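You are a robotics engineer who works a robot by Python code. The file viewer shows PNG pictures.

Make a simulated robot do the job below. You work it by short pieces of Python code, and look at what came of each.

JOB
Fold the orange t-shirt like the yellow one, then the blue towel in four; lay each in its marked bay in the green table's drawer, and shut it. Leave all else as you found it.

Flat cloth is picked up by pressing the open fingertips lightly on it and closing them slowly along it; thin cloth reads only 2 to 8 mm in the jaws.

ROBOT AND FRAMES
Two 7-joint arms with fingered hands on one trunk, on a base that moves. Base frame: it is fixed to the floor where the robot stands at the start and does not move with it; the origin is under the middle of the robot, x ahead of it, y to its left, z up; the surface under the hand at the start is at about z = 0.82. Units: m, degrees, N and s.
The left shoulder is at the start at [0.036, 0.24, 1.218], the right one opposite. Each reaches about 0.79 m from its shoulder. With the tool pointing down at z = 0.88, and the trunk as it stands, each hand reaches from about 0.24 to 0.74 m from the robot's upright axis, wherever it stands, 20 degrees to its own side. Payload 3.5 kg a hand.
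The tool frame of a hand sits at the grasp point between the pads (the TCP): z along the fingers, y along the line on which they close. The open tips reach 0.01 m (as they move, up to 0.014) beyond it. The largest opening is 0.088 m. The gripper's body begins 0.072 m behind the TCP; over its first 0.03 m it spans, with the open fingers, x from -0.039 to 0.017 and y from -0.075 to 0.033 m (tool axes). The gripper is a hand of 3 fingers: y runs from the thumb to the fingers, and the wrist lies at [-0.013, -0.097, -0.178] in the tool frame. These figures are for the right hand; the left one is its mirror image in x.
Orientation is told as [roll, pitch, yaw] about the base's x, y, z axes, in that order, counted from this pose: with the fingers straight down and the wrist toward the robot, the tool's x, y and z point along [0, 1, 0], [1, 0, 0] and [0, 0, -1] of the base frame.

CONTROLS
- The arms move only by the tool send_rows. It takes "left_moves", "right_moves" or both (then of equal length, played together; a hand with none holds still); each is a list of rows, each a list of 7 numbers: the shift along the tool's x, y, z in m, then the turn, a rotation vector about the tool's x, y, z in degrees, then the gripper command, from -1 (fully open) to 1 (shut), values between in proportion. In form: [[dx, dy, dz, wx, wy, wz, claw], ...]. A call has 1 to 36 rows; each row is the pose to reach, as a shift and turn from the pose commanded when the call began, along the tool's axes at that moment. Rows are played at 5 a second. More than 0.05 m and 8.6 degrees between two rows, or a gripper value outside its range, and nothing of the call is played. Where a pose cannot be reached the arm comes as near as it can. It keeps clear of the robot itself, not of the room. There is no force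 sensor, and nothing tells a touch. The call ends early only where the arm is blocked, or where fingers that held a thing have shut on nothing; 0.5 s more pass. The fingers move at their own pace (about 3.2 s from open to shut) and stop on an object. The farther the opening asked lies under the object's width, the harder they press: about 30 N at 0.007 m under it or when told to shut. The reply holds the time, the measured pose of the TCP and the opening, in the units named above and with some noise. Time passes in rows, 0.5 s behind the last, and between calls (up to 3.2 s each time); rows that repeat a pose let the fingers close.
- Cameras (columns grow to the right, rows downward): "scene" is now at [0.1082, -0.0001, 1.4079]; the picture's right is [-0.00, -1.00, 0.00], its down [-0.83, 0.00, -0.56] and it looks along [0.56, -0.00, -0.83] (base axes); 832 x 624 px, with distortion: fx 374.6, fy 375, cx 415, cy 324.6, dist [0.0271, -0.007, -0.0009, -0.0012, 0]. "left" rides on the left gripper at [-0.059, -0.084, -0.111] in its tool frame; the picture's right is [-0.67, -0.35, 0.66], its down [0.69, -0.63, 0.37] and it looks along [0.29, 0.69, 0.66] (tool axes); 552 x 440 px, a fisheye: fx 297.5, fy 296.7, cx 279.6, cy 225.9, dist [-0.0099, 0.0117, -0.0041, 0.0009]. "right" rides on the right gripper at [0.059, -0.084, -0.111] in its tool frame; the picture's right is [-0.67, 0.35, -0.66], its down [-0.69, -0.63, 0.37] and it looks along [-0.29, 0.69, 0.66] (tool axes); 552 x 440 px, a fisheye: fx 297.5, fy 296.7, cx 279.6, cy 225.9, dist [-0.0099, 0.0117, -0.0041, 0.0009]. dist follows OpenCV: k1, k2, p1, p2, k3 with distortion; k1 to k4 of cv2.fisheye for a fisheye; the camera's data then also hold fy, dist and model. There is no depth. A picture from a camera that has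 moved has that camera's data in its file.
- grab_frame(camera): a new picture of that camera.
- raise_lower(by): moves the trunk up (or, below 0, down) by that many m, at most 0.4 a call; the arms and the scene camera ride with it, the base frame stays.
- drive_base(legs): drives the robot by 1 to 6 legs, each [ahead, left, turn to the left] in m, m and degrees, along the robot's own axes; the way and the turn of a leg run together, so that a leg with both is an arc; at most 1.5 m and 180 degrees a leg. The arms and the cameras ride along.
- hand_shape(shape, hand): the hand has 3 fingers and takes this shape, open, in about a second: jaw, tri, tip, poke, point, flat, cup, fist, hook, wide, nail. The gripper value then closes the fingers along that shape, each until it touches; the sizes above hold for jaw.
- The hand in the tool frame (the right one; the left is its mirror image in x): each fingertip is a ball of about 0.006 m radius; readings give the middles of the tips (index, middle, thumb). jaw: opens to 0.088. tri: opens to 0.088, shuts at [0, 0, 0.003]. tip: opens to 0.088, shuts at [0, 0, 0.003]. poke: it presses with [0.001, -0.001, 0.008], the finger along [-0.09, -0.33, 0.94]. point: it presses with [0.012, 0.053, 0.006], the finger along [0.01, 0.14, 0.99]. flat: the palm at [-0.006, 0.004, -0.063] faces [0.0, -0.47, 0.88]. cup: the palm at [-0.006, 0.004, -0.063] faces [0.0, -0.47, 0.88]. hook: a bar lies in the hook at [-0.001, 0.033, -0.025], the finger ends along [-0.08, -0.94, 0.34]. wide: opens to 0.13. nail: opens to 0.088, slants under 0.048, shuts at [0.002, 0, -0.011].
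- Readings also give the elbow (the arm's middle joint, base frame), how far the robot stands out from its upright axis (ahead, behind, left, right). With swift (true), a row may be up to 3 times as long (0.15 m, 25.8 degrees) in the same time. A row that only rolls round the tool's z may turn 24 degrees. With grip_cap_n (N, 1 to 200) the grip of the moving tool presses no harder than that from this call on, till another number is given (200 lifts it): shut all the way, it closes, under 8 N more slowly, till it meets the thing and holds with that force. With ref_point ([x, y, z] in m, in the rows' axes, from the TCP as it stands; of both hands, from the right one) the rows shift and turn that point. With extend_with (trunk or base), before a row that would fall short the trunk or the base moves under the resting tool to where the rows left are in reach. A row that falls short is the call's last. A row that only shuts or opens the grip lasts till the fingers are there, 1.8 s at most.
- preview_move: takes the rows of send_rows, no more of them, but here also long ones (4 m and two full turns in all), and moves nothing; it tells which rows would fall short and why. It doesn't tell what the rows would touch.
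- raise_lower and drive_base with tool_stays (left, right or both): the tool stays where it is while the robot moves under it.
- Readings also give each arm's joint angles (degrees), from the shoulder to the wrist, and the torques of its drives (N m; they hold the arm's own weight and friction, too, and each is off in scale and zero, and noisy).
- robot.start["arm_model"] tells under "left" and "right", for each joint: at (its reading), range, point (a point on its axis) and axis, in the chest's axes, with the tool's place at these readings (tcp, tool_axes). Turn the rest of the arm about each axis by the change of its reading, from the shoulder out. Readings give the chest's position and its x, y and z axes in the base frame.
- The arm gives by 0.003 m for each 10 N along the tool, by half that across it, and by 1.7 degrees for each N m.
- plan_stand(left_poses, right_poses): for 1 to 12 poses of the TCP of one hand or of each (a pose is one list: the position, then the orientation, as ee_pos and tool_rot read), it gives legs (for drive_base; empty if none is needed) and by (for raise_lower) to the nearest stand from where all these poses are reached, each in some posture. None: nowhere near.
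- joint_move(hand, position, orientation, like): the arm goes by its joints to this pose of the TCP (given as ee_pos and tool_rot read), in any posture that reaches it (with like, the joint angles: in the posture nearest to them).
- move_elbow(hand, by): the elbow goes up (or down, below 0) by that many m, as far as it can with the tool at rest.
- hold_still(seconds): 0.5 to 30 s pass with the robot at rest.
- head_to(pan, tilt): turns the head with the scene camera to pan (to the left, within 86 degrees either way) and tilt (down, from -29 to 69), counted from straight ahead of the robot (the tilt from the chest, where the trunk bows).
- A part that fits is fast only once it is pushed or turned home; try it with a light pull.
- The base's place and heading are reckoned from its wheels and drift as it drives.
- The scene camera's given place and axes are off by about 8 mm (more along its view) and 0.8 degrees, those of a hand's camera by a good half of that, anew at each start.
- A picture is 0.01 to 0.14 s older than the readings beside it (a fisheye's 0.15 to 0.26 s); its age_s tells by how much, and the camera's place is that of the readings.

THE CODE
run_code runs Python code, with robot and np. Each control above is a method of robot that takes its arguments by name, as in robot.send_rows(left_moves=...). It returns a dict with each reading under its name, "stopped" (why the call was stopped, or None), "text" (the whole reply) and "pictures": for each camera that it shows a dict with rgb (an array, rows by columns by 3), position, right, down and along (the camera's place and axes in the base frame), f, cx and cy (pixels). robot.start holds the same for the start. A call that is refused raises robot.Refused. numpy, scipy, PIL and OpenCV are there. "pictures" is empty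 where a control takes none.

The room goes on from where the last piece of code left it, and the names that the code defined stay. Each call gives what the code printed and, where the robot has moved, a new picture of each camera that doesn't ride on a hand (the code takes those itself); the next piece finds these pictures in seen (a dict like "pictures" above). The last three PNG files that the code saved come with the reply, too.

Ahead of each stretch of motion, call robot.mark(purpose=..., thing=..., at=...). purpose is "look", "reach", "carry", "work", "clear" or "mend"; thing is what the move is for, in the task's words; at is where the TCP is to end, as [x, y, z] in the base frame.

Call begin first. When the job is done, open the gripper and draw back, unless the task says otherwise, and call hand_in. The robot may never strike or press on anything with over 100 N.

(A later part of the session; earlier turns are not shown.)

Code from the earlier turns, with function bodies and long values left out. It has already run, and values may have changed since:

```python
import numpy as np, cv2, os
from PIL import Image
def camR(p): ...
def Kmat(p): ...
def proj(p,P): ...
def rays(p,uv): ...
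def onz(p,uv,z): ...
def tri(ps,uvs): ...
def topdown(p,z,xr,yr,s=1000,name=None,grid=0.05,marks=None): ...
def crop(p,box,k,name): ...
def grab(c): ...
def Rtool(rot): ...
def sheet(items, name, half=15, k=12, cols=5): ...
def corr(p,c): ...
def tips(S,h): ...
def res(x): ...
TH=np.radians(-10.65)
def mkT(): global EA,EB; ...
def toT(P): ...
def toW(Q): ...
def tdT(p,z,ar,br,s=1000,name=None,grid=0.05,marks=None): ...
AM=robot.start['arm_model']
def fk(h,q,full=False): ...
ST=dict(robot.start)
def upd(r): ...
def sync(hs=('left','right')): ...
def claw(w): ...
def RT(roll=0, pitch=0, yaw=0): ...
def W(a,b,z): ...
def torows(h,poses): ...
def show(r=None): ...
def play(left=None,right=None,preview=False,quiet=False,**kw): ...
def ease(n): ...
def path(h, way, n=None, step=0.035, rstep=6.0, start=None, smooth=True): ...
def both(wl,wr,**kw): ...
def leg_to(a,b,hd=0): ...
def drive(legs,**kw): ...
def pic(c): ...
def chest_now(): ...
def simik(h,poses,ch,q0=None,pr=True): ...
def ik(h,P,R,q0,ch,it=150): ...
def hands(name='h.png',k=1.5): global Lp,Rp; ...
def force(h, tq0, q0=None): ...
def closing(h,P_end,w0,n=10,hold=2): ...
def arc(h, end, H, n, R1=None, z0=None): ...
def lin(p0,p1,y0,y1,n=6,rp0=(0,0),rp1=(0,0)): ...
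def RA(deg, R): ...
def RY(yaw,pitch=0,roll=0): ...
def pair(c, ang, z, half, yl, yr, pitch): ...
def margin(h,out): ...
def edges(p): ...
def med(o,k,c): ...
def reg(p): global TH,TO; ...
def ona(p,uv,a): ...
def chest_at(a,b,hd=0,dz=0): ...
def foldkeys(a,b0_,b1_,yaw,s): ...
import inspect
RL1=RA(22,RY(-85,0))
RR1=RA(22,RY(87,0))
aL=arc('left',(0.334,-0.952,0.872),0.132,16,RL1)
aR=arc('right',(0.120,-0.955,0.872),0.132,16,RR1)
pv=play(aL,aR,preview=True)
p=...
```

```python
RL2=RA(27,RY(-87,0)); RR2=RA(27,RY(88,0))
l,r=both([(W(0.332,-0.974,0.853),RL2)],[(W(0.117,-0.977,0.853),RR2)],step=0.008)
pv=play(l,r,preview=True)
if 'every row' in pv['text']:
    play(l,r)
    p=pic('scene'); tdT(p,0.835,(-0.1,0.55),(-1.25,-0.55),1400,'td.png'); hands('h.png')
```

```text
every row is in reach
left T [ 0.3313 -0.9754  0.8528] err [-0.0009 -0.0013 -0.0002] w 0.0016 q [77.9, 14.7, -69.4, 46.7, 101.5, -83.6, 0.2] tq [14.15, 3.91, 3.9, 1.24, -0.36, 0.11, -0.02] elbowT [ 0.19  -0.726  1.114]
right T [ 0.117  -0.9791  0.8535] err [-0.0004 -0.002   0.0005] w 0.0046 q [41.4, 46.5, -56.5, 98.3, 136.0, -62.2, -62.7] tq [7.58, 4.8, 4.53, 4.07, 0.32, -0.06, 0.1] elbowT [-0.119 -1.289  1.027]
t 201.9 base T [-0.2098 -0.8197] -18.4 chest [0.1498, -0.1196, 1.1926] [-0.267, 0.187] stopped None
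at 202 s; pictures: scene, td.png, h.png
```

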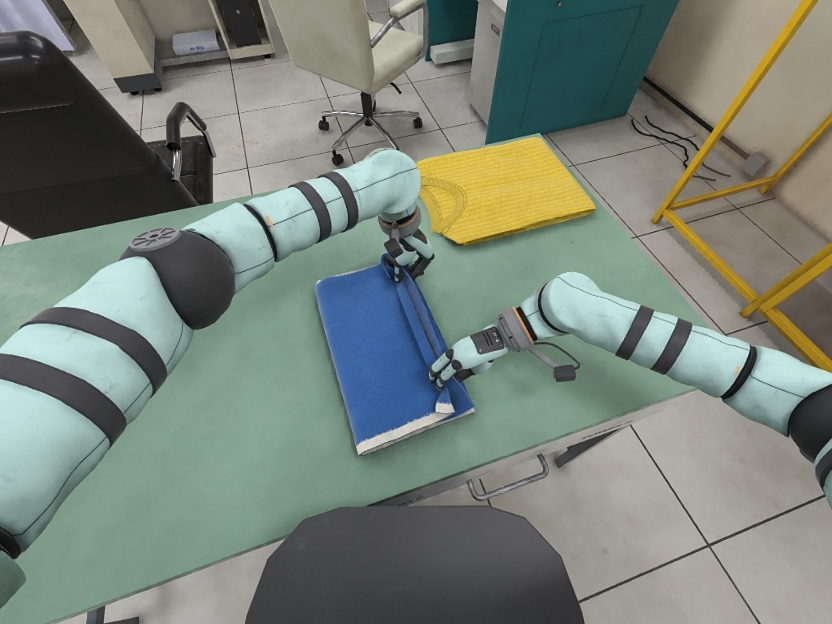

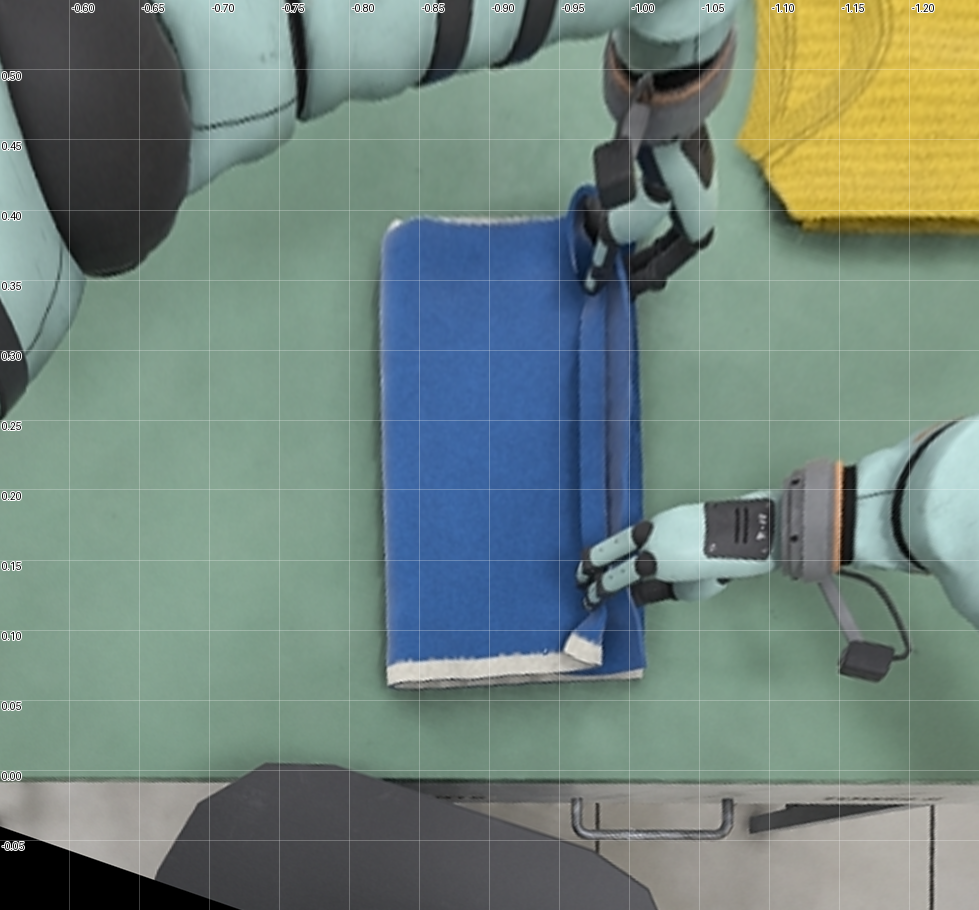

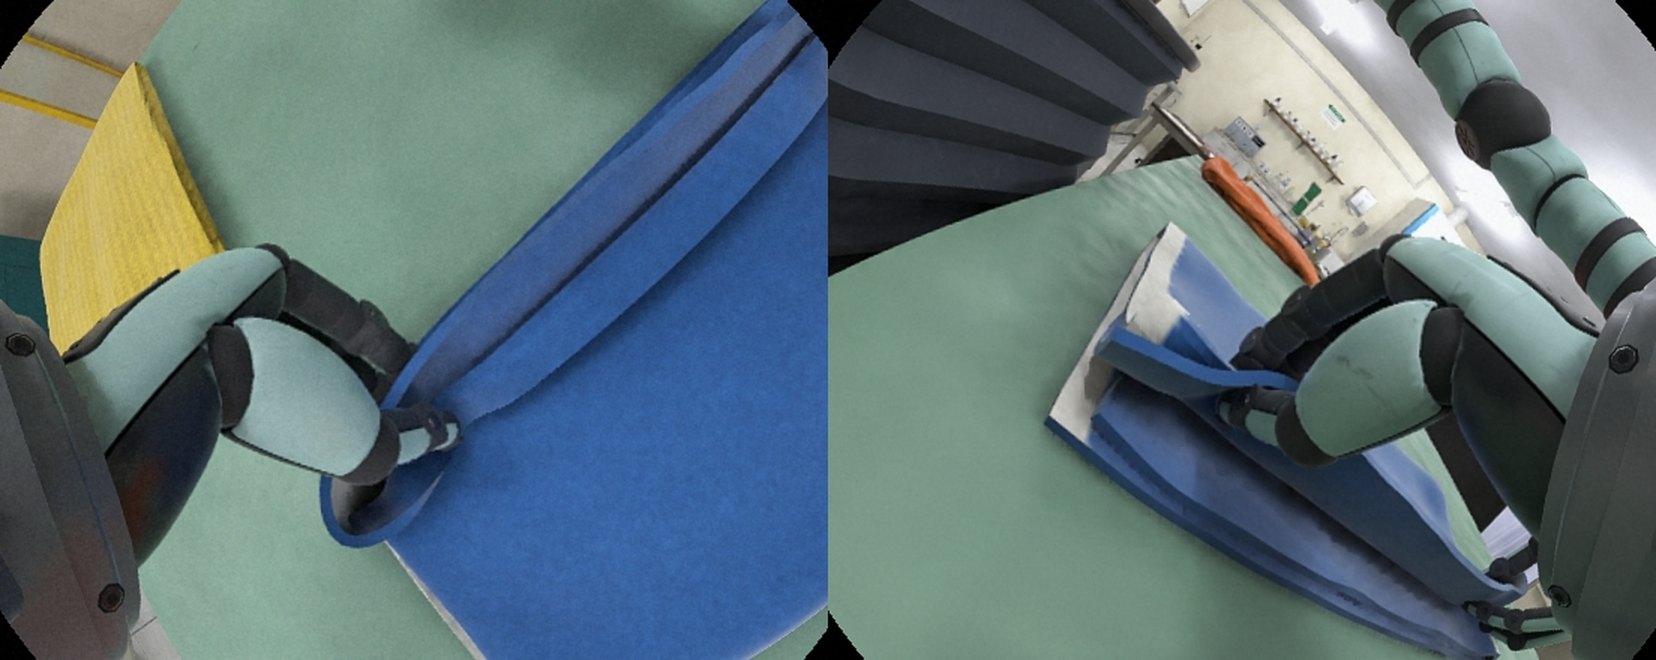

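```python
c1=claw(0.034)
def rel(h,a,b,yaw):
    p1=path(h,[(W(a,b-0.010,0.852),RA(24,RY(yaw,0)),c1)],n=5)
    p2=path(h,[(W(a,b-0.035,0.849),RA(16,RY(yaw,0)),c1),(W(a,b-0.065,0.851),RA(10,RY(yaw,0)),c1),(W(a-0.01,b-0.075,0.875),RA(8,RY(yaw,0)),c1),(W(a-0.04,b-0.06,0.93),RA(8,RY(yaw,0)),c1)],step=0.016,start=p1[-1],n=11)
    return p1+p2
l=rel('left',0.332,-0.974,-87); r=rel('right',0.117,-0.977,88)
o=simik('left',l[4::2],chest_now())
pv=play(l,r,preview=True)
if 'every row' in pv['text']:
    robot.mark(purpose='clear',thing='blue towel',at=list(map(float,r[-1][0])))
    play(l,r)
    p=pic('scene'); tdT(p,0.835,(-0.1,0.55),(-1.25,-0.55),1400,'td.png'); hands('h.png')
```

```text
left [ 0.332 -0.984  0.852] e 0.000 [ 77.  14. -68.  46. 101. -80.  -2.] elb [ 0.19 -0.73  1.11]
left [ 0.332 -1.003  0.849] e 0.000 [ 76.  14. -66.  46. 100. -74.  -6.] elb [ 0.19 -0.73  1.1 ]
left [ 0.332 -1.034  0.85 ] e 0.000 [ 76.  11. -63.  41.  99. -68. -12.] elb [ 0.18 -0.74  1.1 ]
left [ 0.322 -1.049  0.874] e 0.000 [ 76.  13. -63.  48.  99. -67.  -8.] elb [ 0.19 -0.73  1.1 ]
left [ 0.308 -1.047  0.902] e 0.000 [ 77.  17. -64.  57.  99. -70.   0.] elb [ 0.2  -0.71  1.12]
left [ 0.296 -1.039  0.923] e 0.000 [ 78.  21. -64.  66.  99. -72.   6.] elb [ 0.2  -0.7   1.12]
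every row is in reach
left T [ 0.2922 -1.034   0.93  ] err [ 0.0002 -0.0001  0.    ] w 0.0352 q [78.7, 23.4, -65.3, 69.5, 99.6, -72.2, 9.1] tq [13.52, 3.07, 5.62, 1.57, 0.02, 0.15, -0.01] elbowT [ 0.208 -0.688  1.131]
right T [ 0.0765 -1.0372  0.9301] err [-0.0005 -0.0001  0.0001] w 0.0329 q [54.2, 66.3, -60.4, 121.1, 125.9, -62.3, -38.3] tq [7.54, 5.49, 5.76, 1.9, 0.29, 0.22, 0.01] elbowT [-0.134 -1.344  1.131]
t 206.2 base T [-0.2098 -0.8197] -18.4 chest [0.1501, -0.1197, 1.1915] [-0.267, 0.187] stopped None
at 206 s; pictures: scene, td.png, h.png
```

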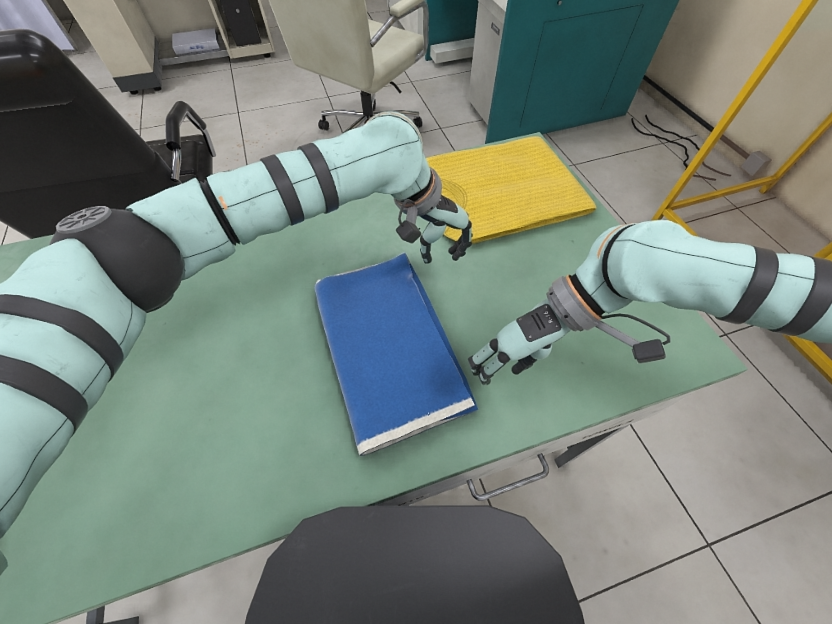

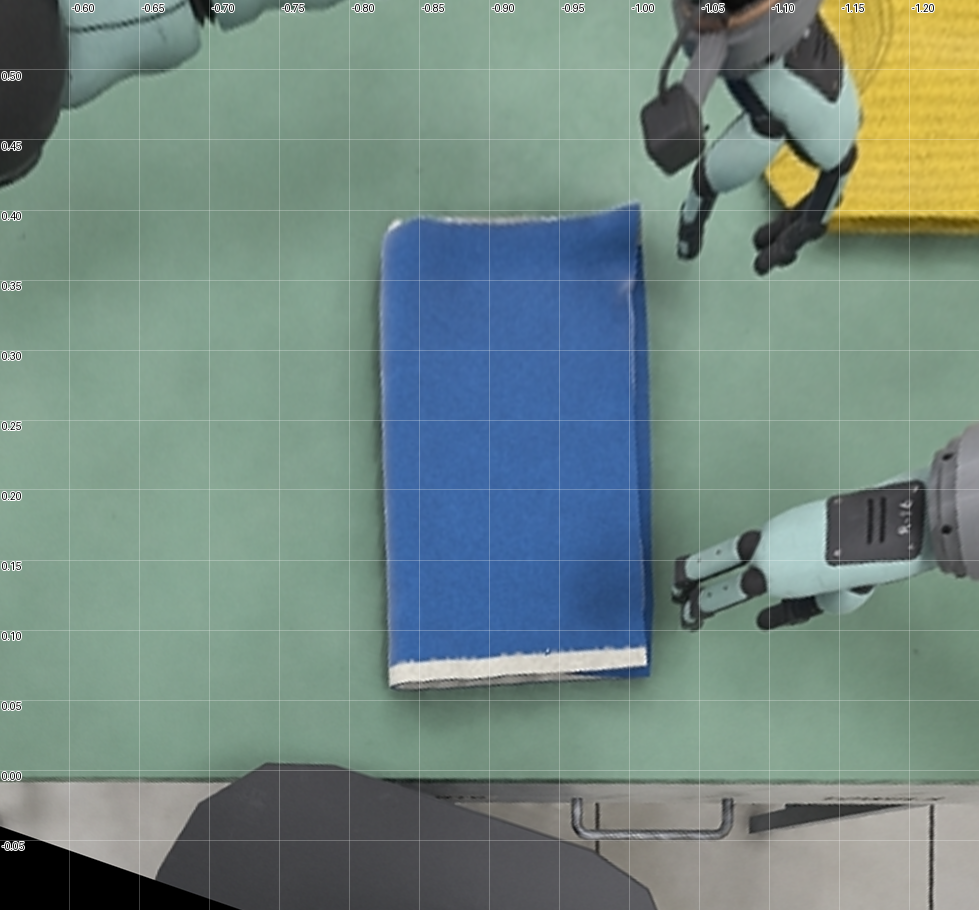

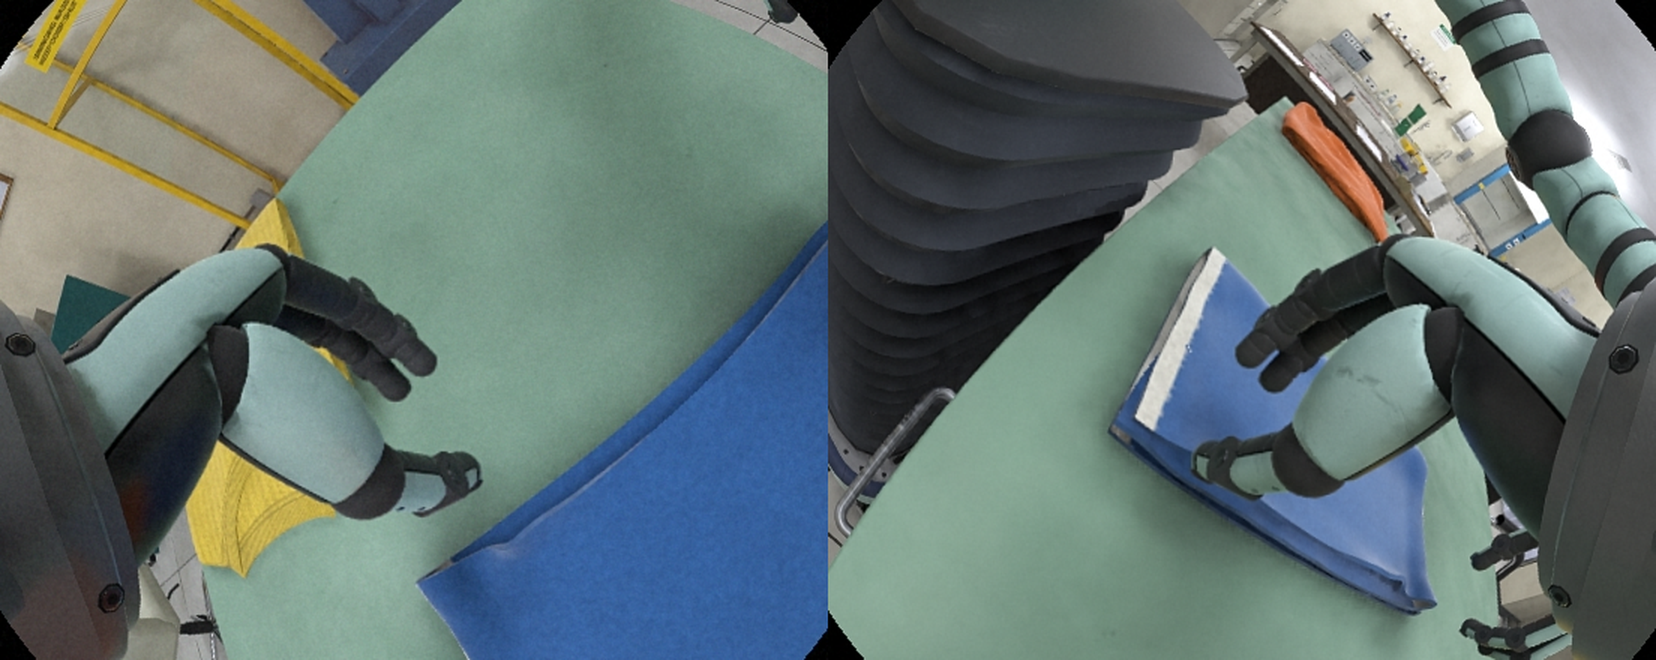

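```python
P_tw=p
crop(p,(450,430,600,520),7,'c1.png'); crop(Rp,(0,240,110,380),7,'c2.png')
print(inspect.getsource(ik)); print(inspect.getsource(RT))
print([k for k in ST.keys()])
print(ST.get('robot stands out (ahead, behind, left, right)'))
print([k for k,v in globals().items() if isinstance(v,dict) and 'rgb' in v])
```

```text
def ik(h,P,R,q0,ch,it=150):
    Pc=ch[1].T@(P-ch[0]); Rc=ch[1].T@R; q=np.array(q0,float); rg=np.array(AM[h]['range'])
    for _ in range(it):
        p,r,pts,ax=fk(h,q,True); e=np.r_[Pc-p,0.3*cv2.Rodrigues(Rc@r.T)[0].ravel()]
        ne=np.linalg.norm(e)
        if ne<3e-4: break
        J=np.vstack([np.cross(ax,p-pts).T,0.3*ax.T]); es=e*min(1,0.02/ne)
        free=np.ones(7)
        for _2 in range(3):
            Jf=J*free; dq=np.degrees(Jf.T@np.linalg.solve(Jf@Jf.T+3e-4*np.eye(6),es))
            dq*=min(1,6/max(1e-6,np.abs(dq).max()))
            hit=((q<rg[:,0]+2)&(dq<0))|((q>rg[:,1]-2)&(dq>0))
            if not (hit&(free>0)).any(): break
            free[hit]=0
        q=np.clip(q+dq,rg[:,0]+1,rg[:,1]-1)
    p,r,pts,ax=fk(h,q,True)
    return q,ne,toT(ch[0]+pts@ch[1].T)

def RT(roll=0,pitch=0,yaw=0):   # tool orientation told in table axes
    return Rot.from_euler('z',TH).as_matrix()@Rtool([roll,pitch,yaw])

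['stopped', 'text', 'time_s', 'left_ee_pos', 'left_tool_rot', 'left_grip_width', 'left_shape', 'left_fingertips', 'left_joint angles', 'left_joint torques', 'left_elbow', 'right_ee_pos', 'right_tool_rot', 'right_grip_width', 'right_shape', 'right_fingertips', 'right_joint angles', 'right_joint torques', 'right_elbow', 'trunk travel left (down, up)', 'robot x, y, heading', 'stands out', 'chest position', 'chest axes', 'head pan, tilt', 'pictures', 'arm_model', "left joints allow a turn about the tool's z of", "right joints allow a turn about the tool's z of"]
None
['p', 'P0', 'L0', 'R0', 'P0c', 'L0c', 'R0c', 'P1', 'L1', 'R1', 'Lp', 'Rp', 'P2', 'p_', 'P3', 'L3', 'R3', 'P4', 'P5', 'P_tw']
at 206 s; pictures: c1.png, c2.png
```

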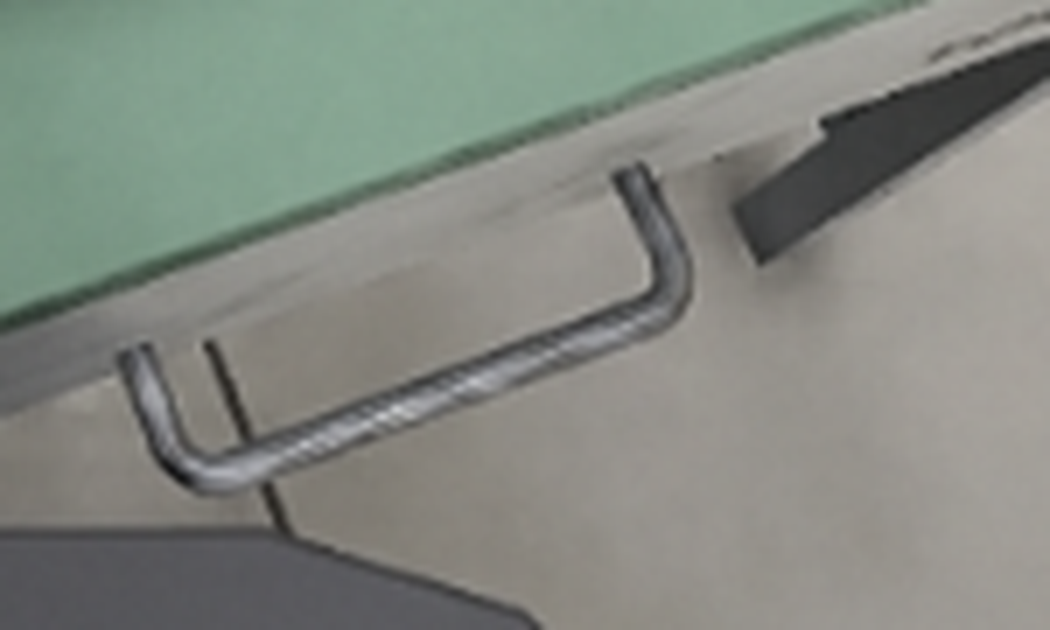

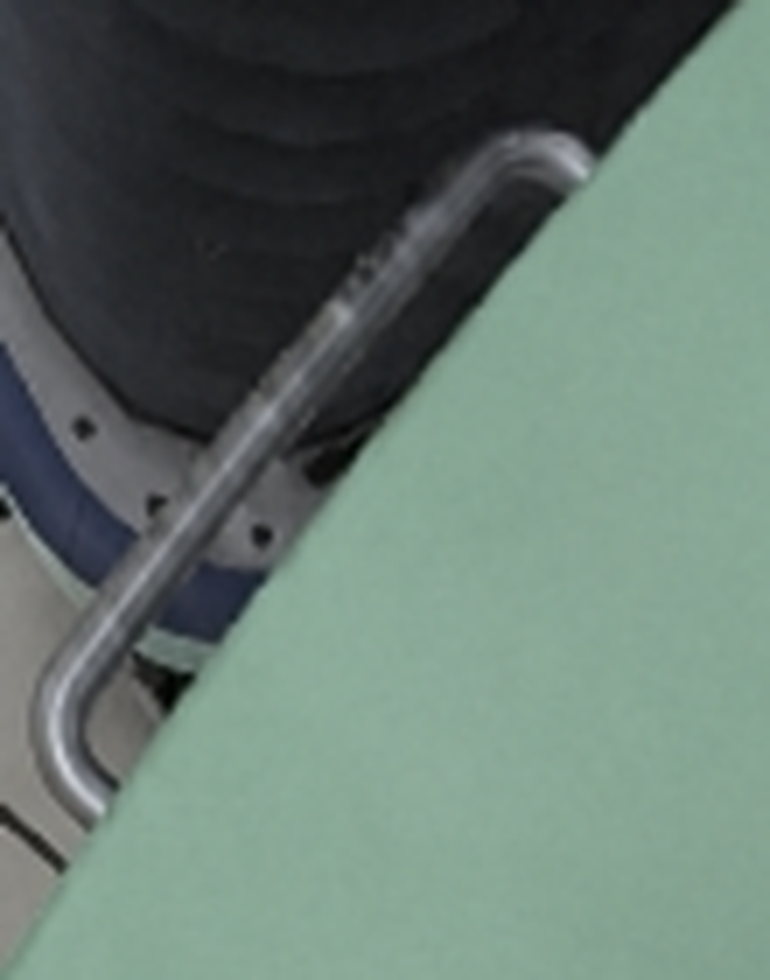

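```python
def cu(box,k,x,y): return (box[0]+x/k-0.5,box[1]+y/k-0.5)
B1=(450,430); B2=(0,240)
for s,r_ in [((195,465),(525,150)),((668,295),(58,725))]:
    X,e=tri([P_tw,Rp],[cu(B1,7,*s),cu(B2,7,*r_)]); print(toT(X)[0].round(4),np.round(e,4))
    z=X[2]
for s in [(135,350),(632,170),(440,395)]:
    print(toT(onz(P_tw,[cu(B1,7,*s)],z))[0].round(4))
print(ST['stands out'],ST['head pan, tilt'])
print(AM['right']['range'])
for dz in(-0.1,-0.15,-0.2):
  for (ba,bb) in[(-0.68,-0.78),(-0.66,-0.70)]:
    ch=chest_at(ba,bb,0,dz); print('dz',dz,ba,bb)
    R=RY(0,-45)
    q0=[30,10,-20,70,20,-20,0]
    simik('right',[(W(a,-1.055,0.68),R) for a in(-0.035,-0.15,-0.3,-0.4,-0.46)],ch,q0=q0)
```

```text
[-0.0305 -0.993   0.6811] [0.0005 0.0005]
[-0.0322 -1.12    0.6848] [0. 0.]
[-0.0017 -0.9886  0.6848]
[-0.0024 -1.1263  0.6848]
[-0.035  -1.0555  0.6848]
[0.58, 0.25, 0.32, 0.54] [-0.3, 52.0]
[[-66.0, 170.0], [-23.0, 147.0], [-147.0, 147.0], [2.0, 144.0], [-164.0, 164.0], [-164.0, 164.0], [-172.0, 172.0]]
dz -0.1 -0.68 -0.78
right [-0.035 -1.055  0.68 ] e 0.000 [27. 11.  1. 54. 11.  9. -4.] elb [-0.5  -1.06  0.84]
right [-0.15  -1.055  0.68 ] e 0.000 [ 4.  8.  0. 83. 11.  2. -4.] elb [-0.62 -1.06  0.81]
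right [-0.3   -1.055  0.68 ] e 0.000 [-22.  10.  -5. 104.  10.   9.  -5.] elb [-0.76 -1.07  0.84]
right [-0.4   -1.055  0.68 ] e 0.000 [-38.  13.  -8. 109.   6.  21.  -8.] elb [-0.84 -1.07  0.89]
right [-0.46  -1.055  0.68 ] e 0.000 [-47.  14. -10. 109.   3.  31. -10.] elb [-0.87 -1.07  0.92]
dz -0.1 -0.66 -0.7
right [-0.035 -1.055  0.68 ] e 0.000 [24. 24. -9. 55. 20. 13.  1.] elb [-0.49 -1.05  0.86]
right [-0.15  -1.055  0.68 ] e 0.000 [ 1. 23. -3. 82. 20.  7. -1.] elb [-0.61 -1.06  0.83]
right [-0.3   -1.055  0.68 ] e 0.000 [-24.  24.  -3. 101.  18.  16.  -3.] elb [-0.75 -1.06  0.87]
right [-0.4   -1.055  0.68 ] e 0.000 [-39.  26.  -5. 105.  13.  29.  -5.] elb [-0.82 -1.05  0.92]
right [-0.46  -1.055  0.68 ] e 0.000 [-47.  27.  -6. 104.   9.  39.  -7.] elb [-0.85 -1.05  0.95]
dz -0.15 -0.68 -0.78
right [-0.035 -1.055  0.68 ] e 0.000 [24. 10.  4. 72. 11. -6.  0.] elb [-0.51 -1.06  0.78]
right [-0.15  -1.055  0.68 ] e 0.000 [  2.   8.   2.  97.  12. -10.   1.] elb [-0.63 -1.06  0.76]
right [-0.3   -1.055  0.68 ] e 0.000 [-25.   9.  -3. 116.  11.  -1.  -1.] elb [-0.77 -1.06  0.8 ]
right [-0.4   -1.055  0.68 ] e 0.000 [-42.  13.  -7. 121.   7.  13.  -4.] elb [-0.85 -1.06  0.86]
right [-0.46  -1.055  0.68 ] e 0.000 [-52.  15.  -9. 121.   4.  25.  -7.] elb [-0.89 -1.06  0.9 ]
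dz -0.15 -0.66 -0.7
right [-0.035 -1.055  0.68 ] e 0.000 [20. 24. -2. 72. 22. -1.  3.] elb [-0.51 -1.06  0.8 ]
right [-0.15  -1.055  0.68 ] e 0.000 [-1. 23.  2. 96. 22. -5.  3.] elb [-0.63 -1.06  0.78]
right [-0.3   -1.055  0.68 ] e 0.000 [-28.  24.   1. 113.  19.   6.   1.] elb [-0.77 -1.05  0.83]
right [-0.4   -1.055  0.68 ] e 0.000 [-44.  26.  -0. 117.  15.  22.  -2.] elb [-0.84 -1.05  0.89]
right [-0.46  -1.055  0.68 ] e 0.000 [-53.  27.  -2. 116.  10.  33.  -4.] elb [-0.87 -1.05  0.93]
dz -0.2 -0.68 -0.78
right [-0.035 -1.055  0.68 ] e 0.000 [ 23.  10.   6.  85.  13. -18.   5.] elb [-0.52 -1.06  0.73]
right [-0.15  -1.055  0.68 ] e 0.000 [  2.   8.   3. 109.  14. -22.   6.] elb [-0.63 -1.06  0.71]
right [-0.3   -1.055  0.68 ] e 0.000 [-26.   9.  -2. 128.  13. -12.   3.] elb [-0.78 -1.06  0.76]
right [-0.4   -1.055  0.68 ] e 0.000 [-46.  13.  -5. 133.   9.   6.  -2.] elb [-0.87 -1.06  0.83]
right [-0.46  -1.055  0.68 ] e 0.000 [-58.  16.  -7. 133.   5.  20.  -5.] elb [-0.9  -1.06  0.88]
dz -0.2 -0.66 -0.7
right [-0.035 -1.055  0.68 ] e 0.000 [ 19.  25.   3.  85.  24. -14.   7.] elb [-0.52 -1.06  0.74]
right [-0.15  -1.055  0.68 ] e 0.000 [ -2.  23.   6. 107.  24. -16.   8.] elb [-0.63 -1.06  0.73]
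right [-0.3   -1.055  0.68 ] e 0.000 [-30.  24.   6. 124.  23.  -3.   5.] elb [-0.78 -1.06  0.79]
right [-0.4   -1.055  0.68 ] e 0.000 [-49.  26.   4. 128.  18.  16.   1.] elb [-0.85 -1.05  0.87]
right [-0.46  -1.055  0.68 ] e 0.000 [-60.  28.   2. 127.  13.  29.  -2.] elb [-0.88 -1.04  0.92]
at 206 s; pictures: none, as the robot has not moved
```

```python
print(toT([0,0,0]),np.degrees(TH))
names=['L0c','R0c','L1','R1','L3','R3']
ims=[np.array(Image.fromarray(globals()[n]['rgb'])) for n in names]
Image.fromarray(np.vstack([np.hstack(ims[:3]),np.hstack(ims[3:])])).save('a.png')
ims=[globals()[n]['rgb'] for n in ['P0c','P1','P2','P3']]
Image.fromarray(np.vstack([np.hstack(ims[:2]),np.hstack(ims[2:])])).save('b.png')
for n in names+['P0c','P1','P2','P3']:
    q=globals()[n]; print(n,toT(q['position'])[0].round(2),np.round(q['along'],2))
```

```text
[[-0.375  -0.7333  0.    ]] -10.942527951981807
L0c [-0.11 -0.52  1.08] [ 0.69  0.29 -0.66]
R0c [-0.02 -0.72  1.06] [ 0.69 -0.29 -0.66]
L1 [-0.12 -0.37  1.08] [ 0.73  0.16 -0.67]
R1 [-0.06 -0.58  1.06] [ 0.63 -0.41 -0.66]
L3 [ 0.03 -0.89  1.08] [ 0.84 -0.09 -0.54]
R3 [ 0.02 -1.32  1.08] [ 0.82 -0.23 -0.53]
P0c [-0.26 -0.72  1.41] [ 0.55  0.   -0.83]
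P1 [-0.31 -0.53  1.41] [ 0.55 -0.1  -0.83]
P2 [-0.29 -0.27  1.41] [ 0.55 -0.09 -0.83]
P3 [-0.18 -1.1   1.41] [ 0.55 -0.1  -0.83]
at 206 s; pictures: a.png, b.png
```

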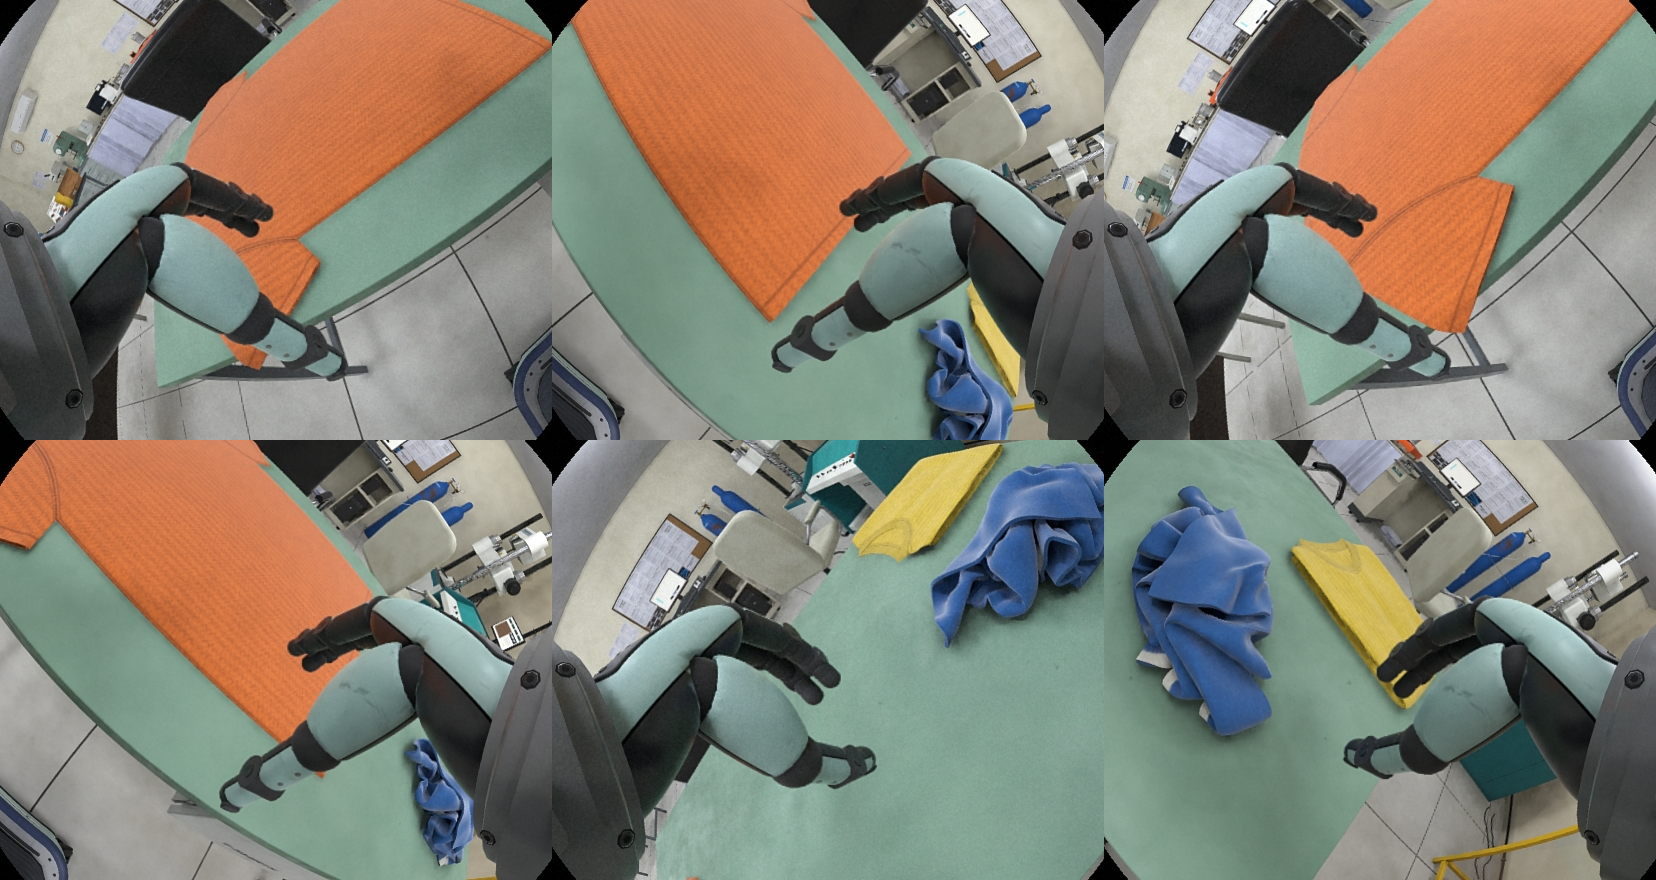

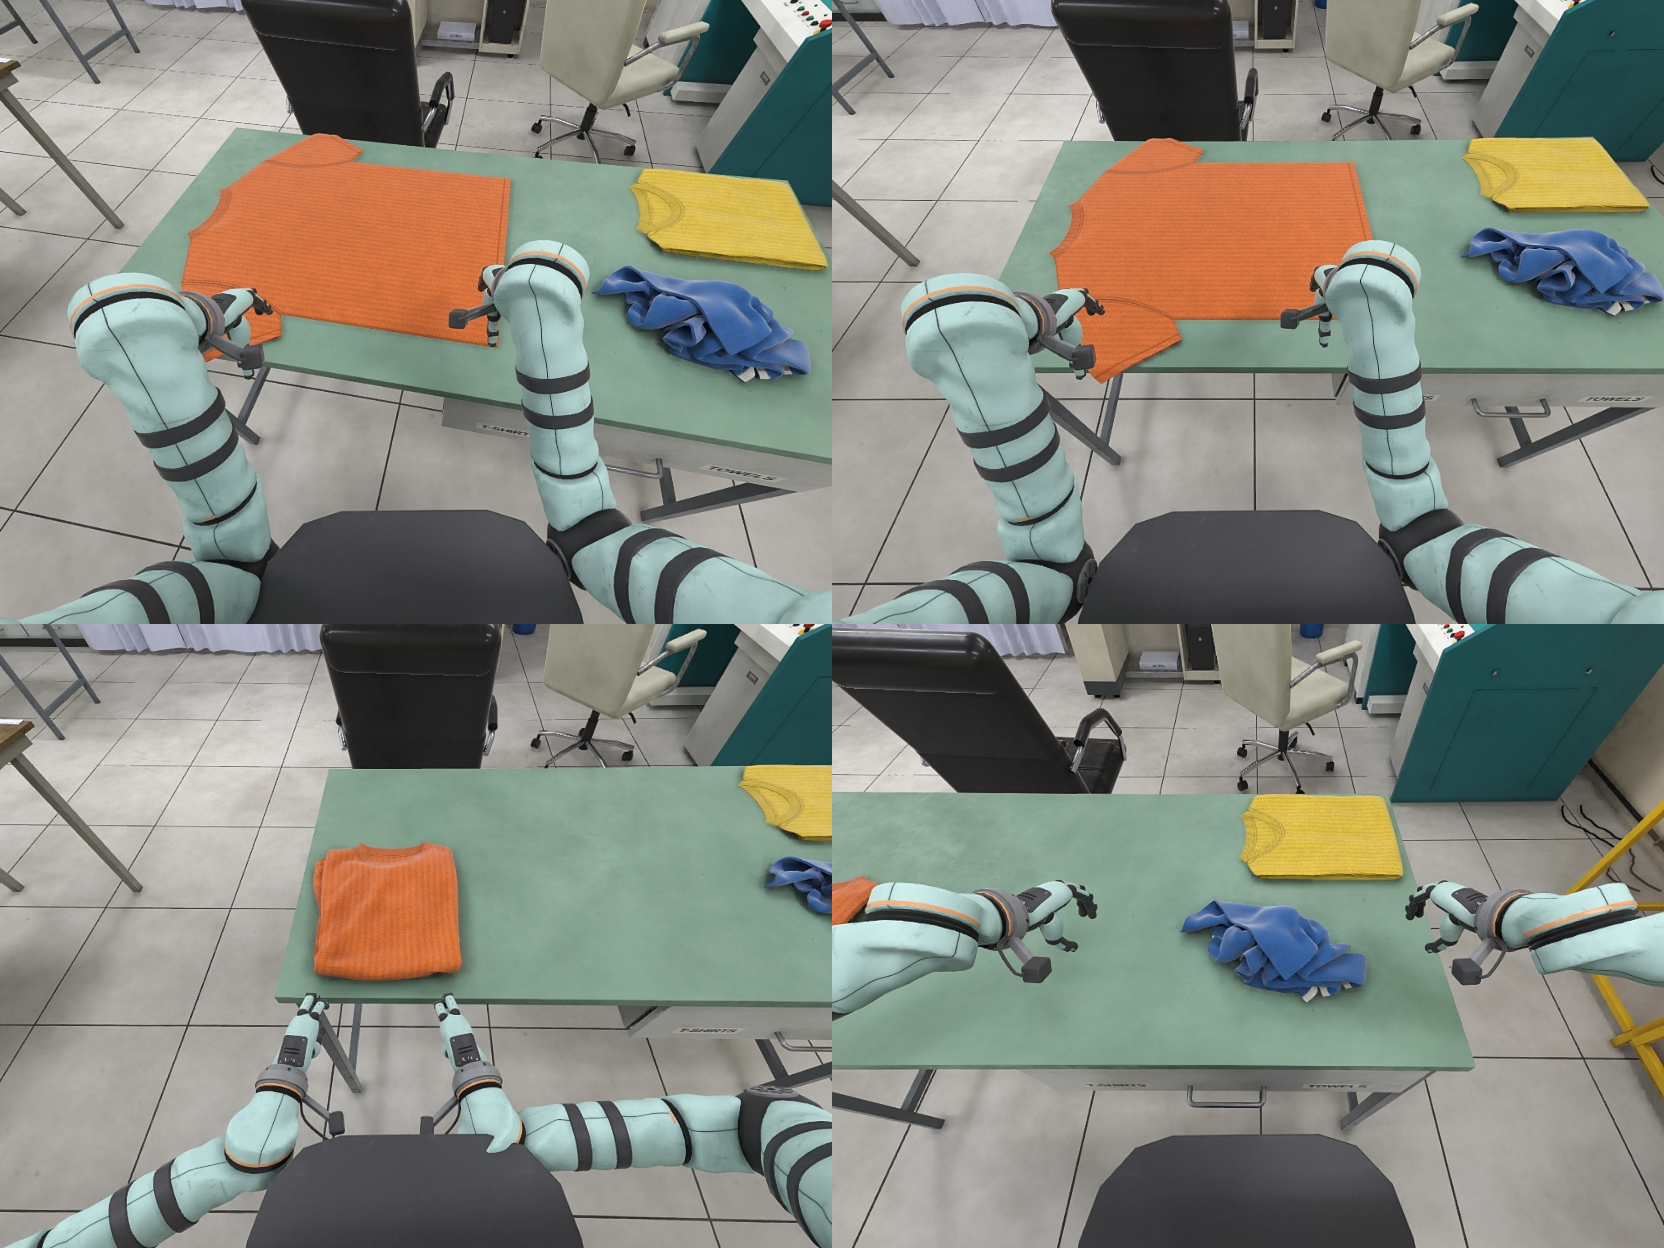

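```python
robot.mark(purpose='reach',thing='drawer handle',at=list(map(float,W(-0.03,-1.057,0.68))))
lg=leg_to(-0.70,-0.79,0); print(lg)
drive([lg])
upd(robot.raise_lower(by=-0.10)); sync(); show()
p=pic('scene'); reg(p); show()
hands('h.png')
```

```text
[-0.4907848266227997, -0.04907186302937362, 18.357472048018195]
left T [-0.1606 -0.8355  0.931 ] err [0. 0. 0.] w 0.0352 q [78.7, 23.1, -65.2, 68.7, 99.8, -72.1, 8.5] tq [13.85, 2.61, 5.52, 1.22, -0.01, 0.18, -0.01] elbowT [-0.347 -0.534  1.13 ]
right T [-0.3639 -0.9062  0.9305] err [0. 0. 0.] w 0.0329 q [54.3, 66.0, -60.4, 120.4, 126.2, -62.5, -38.6] tq [7.1, 5.38, 5.73, 1.65, 0.19, 0.22, -0.01] elbowT [-0.464 -1.262  1.13 ]
t 209.0 base T [-0.6992 -0.7901] 0.2 chest [-0.3319, 0.0056, 1.1915] [-0.267, 0.187] stopped None
left T [-0.1584 -0.8356  0.8317] err [0. 0. 0.] w 0.0352 q [80.8, 27.9, -59.7, 82.7, 94.3, -79.4, 20.3] tq [12.98, 2.38, 5.64, 1.82, -0.01, 0.21, 0.01] elbowT [-0.315 -0.514  1.004]
right T [-0.3618 -0.9056  0.8312] err [0. 0. 0.] w 0.0329 q [51.7, 69.2, -50.2, 130.0, 121.0, -64.8, -30.1] tq [6.03, 5.87, 5.26, 2.08, 0.3, 0.15, 0.01] elbowT [-0.449 -1.274  1.007]
t 210.8 base T [-0.6946 -0.7885] 0.0 chest [-0.2903, -0.0021, 1.0866] [-0.167, 0.287] stopped None
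reg [ 0.0048 -0.0015] -0.09 n 35 17
left T [-0.1638 -0.8346  0.8317] err [0. 0. 0.] w 0.0352 q [80.8, 27.9, -59.7, 82.7, 94.3, -79.4, 20.3] tq [12.98, 2.38, 5.64, 1.82, -0.01, 0.21, 0.01] elbowT [-0.32  -0.513  1.004]
right T [-0.3671 -0.905   0.8312] err [0. 0. 0.] w 0.0329 q [51.7, 69.2, -50.2, 130.0, 121.0, -64.8, -30.1] tq [6.03, 5.87, 5.26, 2.08, 0.3, 0.15, 0.01] elbowT [-0.453 -1.274  1.007]
t 210.8 base T [-0.7001 -0.7884] 0.1 chest [-0.2903, -0.0021, 1.0866] [-0.167, 0.287] stopped None
at 211 s; pictures: scene, h.png
```

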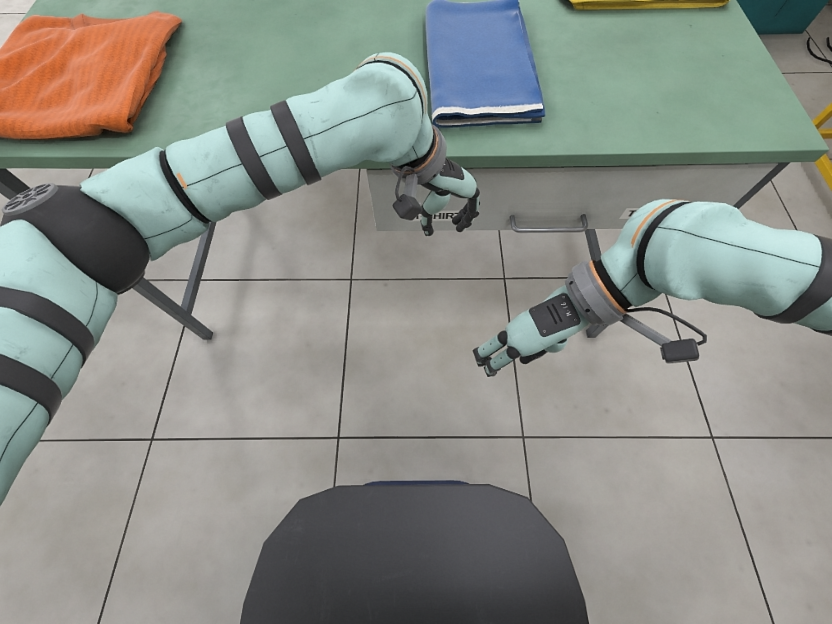

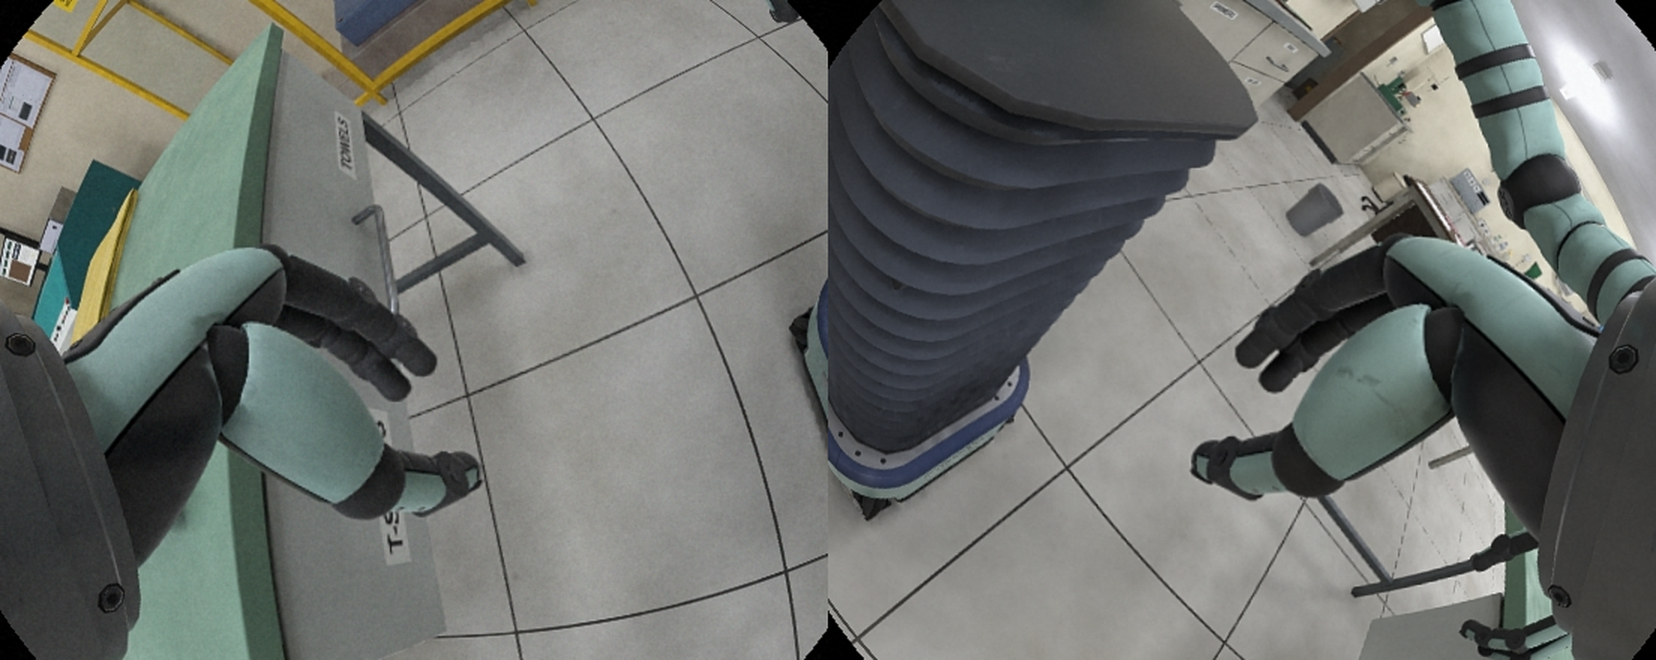

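```python
P6=p
crop(p,(490,200,610,250),8,'c1.png')
RH=RY(0,-50)
ax=RH[:,2]
G=W(-0.035,-1.057,0.684)
l,r=both([(W(-0.30,-0.55,0.93),RY(-12,-25),claw(0.045))],[(W(-0.20,-1.03,0.78),RY(22,-38),claw(0.03)),(G-ax*0.055,RH,claw(0.03))],step=0.04,rstep=7)
o=simik('right',r[::2],chest_now()); o=simik('left',l[::3],chest_now())
pv=play(l,r,preview=True)
if 'every row' in pv['text']:
    play(l,r)
    p=pic('scene'); Rp=pic('right'); crop(Rp,(0,0,552,440),2.2,'h.png')
```

```text
right [-0.367 -0.911  0.831] e 0.000 [ 49.  71. -48. 131. 119. -61. -31.] elb [-0.47 -1.28  1.01]
right [-0.361 -0.928  0.83 ] e 0.000 [ 40.  77. -43. 134. 114. -50. -32.] elb [-0.5  -1.3   1.02]
right [-0.346 -0.949  0.825] e 0.000 [ 29.  83. -38. 135. 106. -34. -33.] elb [-0.54 -1.32  1.03]
right [-0.317 -0.972  0.817] e 0.000 [ 20.  84. -35. 134.  89. -17. -24.] elb [-0.56 -1.32  1.03]
right [-0.277 -0.996  0.805] e 0.000 [  5.  70. -19. 129.  63. -20.  -2.] elb [-0.61 -1.31  0.96]
right [-0.231 -1.017  0.791] e 0.000 [  2.  49. -10. 124.  49. -27.   6.] elb [-0.63 -1.26  0.88]
right [-0.185 -1.035  0.774] e 0.000 [  4.  31.  -5. 116.  36. -28.   8.] elb [-0.64 -1.18  0.82]
right [-0.125 -1.048  0.744] e 0.000 [ 10.  17.  -1. 101.  22. -17.   2.] elb [-0.6  -1.11  0.79]
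right [-0.077 -1.057  0.719] e 0.000 [18.  7.  5. 85. 13. -4. -4.] elb [-0.56 -1.06  0.78]
left [-0.168 -0.825  0.835] e 0.000 [ 80.  30. -60.  87.  92. -79.  23.] elb [-0.32 -0.5   1.  ]
left [-0.189 -0.783  0.85 ] e 0.000 [ 75.  41. -58. 104.  84. -77.  37.] elb [-0.34 -0.44  1.  ]
left [-0.217 -0.724  0.87 ] e 0.000 [ 67.  54. -54. 123.  73. -77.  55.] elb [-0.38 -0.37  1.  ]
left [-0.247 -0.66   0.892] e 0.000 [ 56.  68. -46. 139.  62. -77.  71.] elb [-0.44 -0.31  1.02]
left [-0.275 -0.602  0.912] e 0.028 [  25.   32.    0.  143.   69. -109.   50.] elb [-0.52 -0.4   0.83]
left [-0.295 -0.56   0.927] e 0.054 [ 11.  74.   0. 143.  59. -65.  64.] elb [-0.58 -0.26  0.99]
left hand would fall short: row 12, 13, 14, 15, 16, 17 (row 12: joint 4 at its end (1 is at the shoulder); short by 0.017 m and 3.0 degrees; the last pose is in reach with the trunk moved by 0.05 m; with extend_with the robot looks for a place from which the rows are in reach)
at 211 s; pictures: scene, c1.png
```

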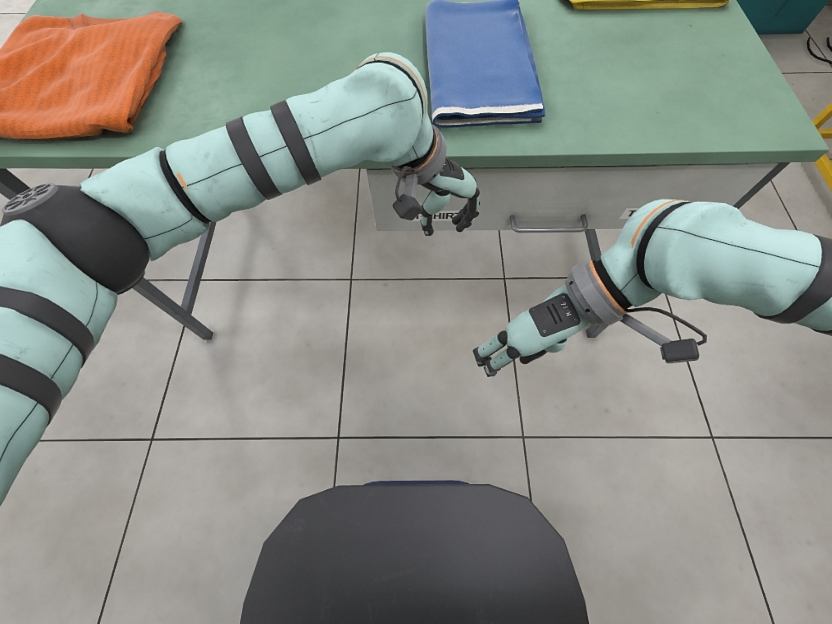

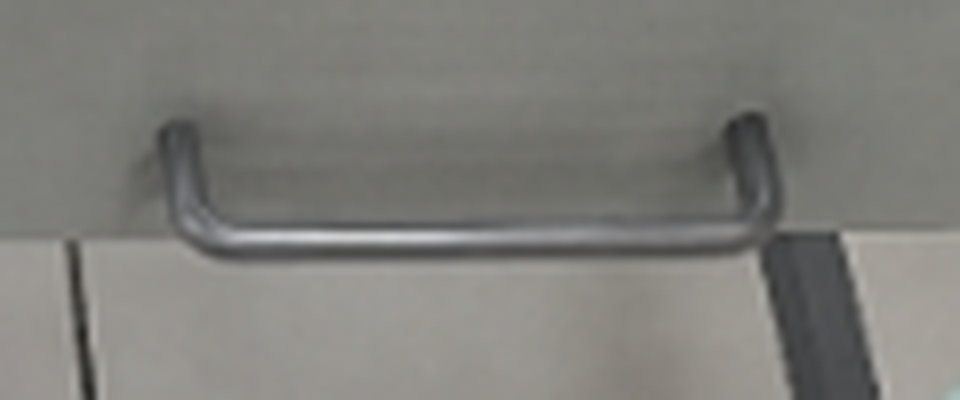

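```python
print(toT(onz(P6,[cu((490,200),8,470,240)],0.684)), ona(P6,[cu((490,200),8,178,135),cu((490,200),8,745,128)],-0.002))
l,r=both([(W(-0.17,-0.62,0.90),RY(-14,-25),claw(0.045))],[(W(-0.20,-1.03,0.78),RY(22,-38),claw(0.03)),(G-ax*0.055,RH,claw(0.03))],step=0.04,rstep=7)
o=simik('left',l[::3],chest_now())
pv=play(l,r,preview=True)
if 'every row' in pv['text']:
    play(l,r)
    p=pic('scene'); Rp=pic('right'); crop(Rp,(0,0,552,440),2.2,'h.png')
```

```text
[[-0.0483 -1.0484  0.684 ]] [[-0.002  -0.9875  0.6686]
 [-0.002  -1.1286  0.6686]]
left [-0.164 -0.827  0.834] e 0.000 [ 80.  30. -59.  85.  93. -78.  22.] elb [-0.32 -0.5   1.  ]
left [-0.165 -0.795  0.844] e 0.000 [ 76.  37. -58.  96.  84. -75.  32.] elb [-0.33 -0.46  1.  ]
left [-0.166 -0.751  0.858] e 0.000 [ 70.  46. -55. 109.  73. -73.  46.] elb [-0.36 -0.41  0.99]
left [-0.168 -0.703  0.874] e 0.000 [ 62.  54. -49. 119.  61. -73.  60.] elb [-0.39 -0.37  0.99]
left [-0.169 -0.659  0.888] e 0.000 [ 54.  60. -43. 127.  50. -75.  73.] elb [-0.43 -0.34  0.98]
left [-0.17  -0.627  0.898] e 0.000 [ 48.  63. -39. 131.  43. -76.  81.] elb [-0.45 -0.32  0.98]
every row is in reach
left T [-0.1697 -0.6199  0.8968] err [ 0.0003  0.0001 -0.0032] w 0.0442 q [46.1, 62.3, -37.2, 131.4, 41.9, -77.4, 82.3] tq [8.51, 5.2, 5.29, 1.94, -0.44, 0.01, 0.04] elbowT [-0.458 -0.317  0.971]
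right T [-0.0764 -1.0571  0.7189] err [ 0.0007 -0.0002 -0.0005] w 0.0308 q [18.4, 7.7, 5.2, 85.3, 11.1, -4.5, -2.3] tq [5.34, 3.05, 0.76, 6.27, 0.01, 0.4, 0.03] elbowT [-0.563 -1.065  0.784]
t 215.2 base T [-0.7001 -0.7884] 0.1 chest [-0.2903, -0.0007, 1.0865] [-0.167, 0.287] stopped None
at 215 s; pictures: scene, h.png
```

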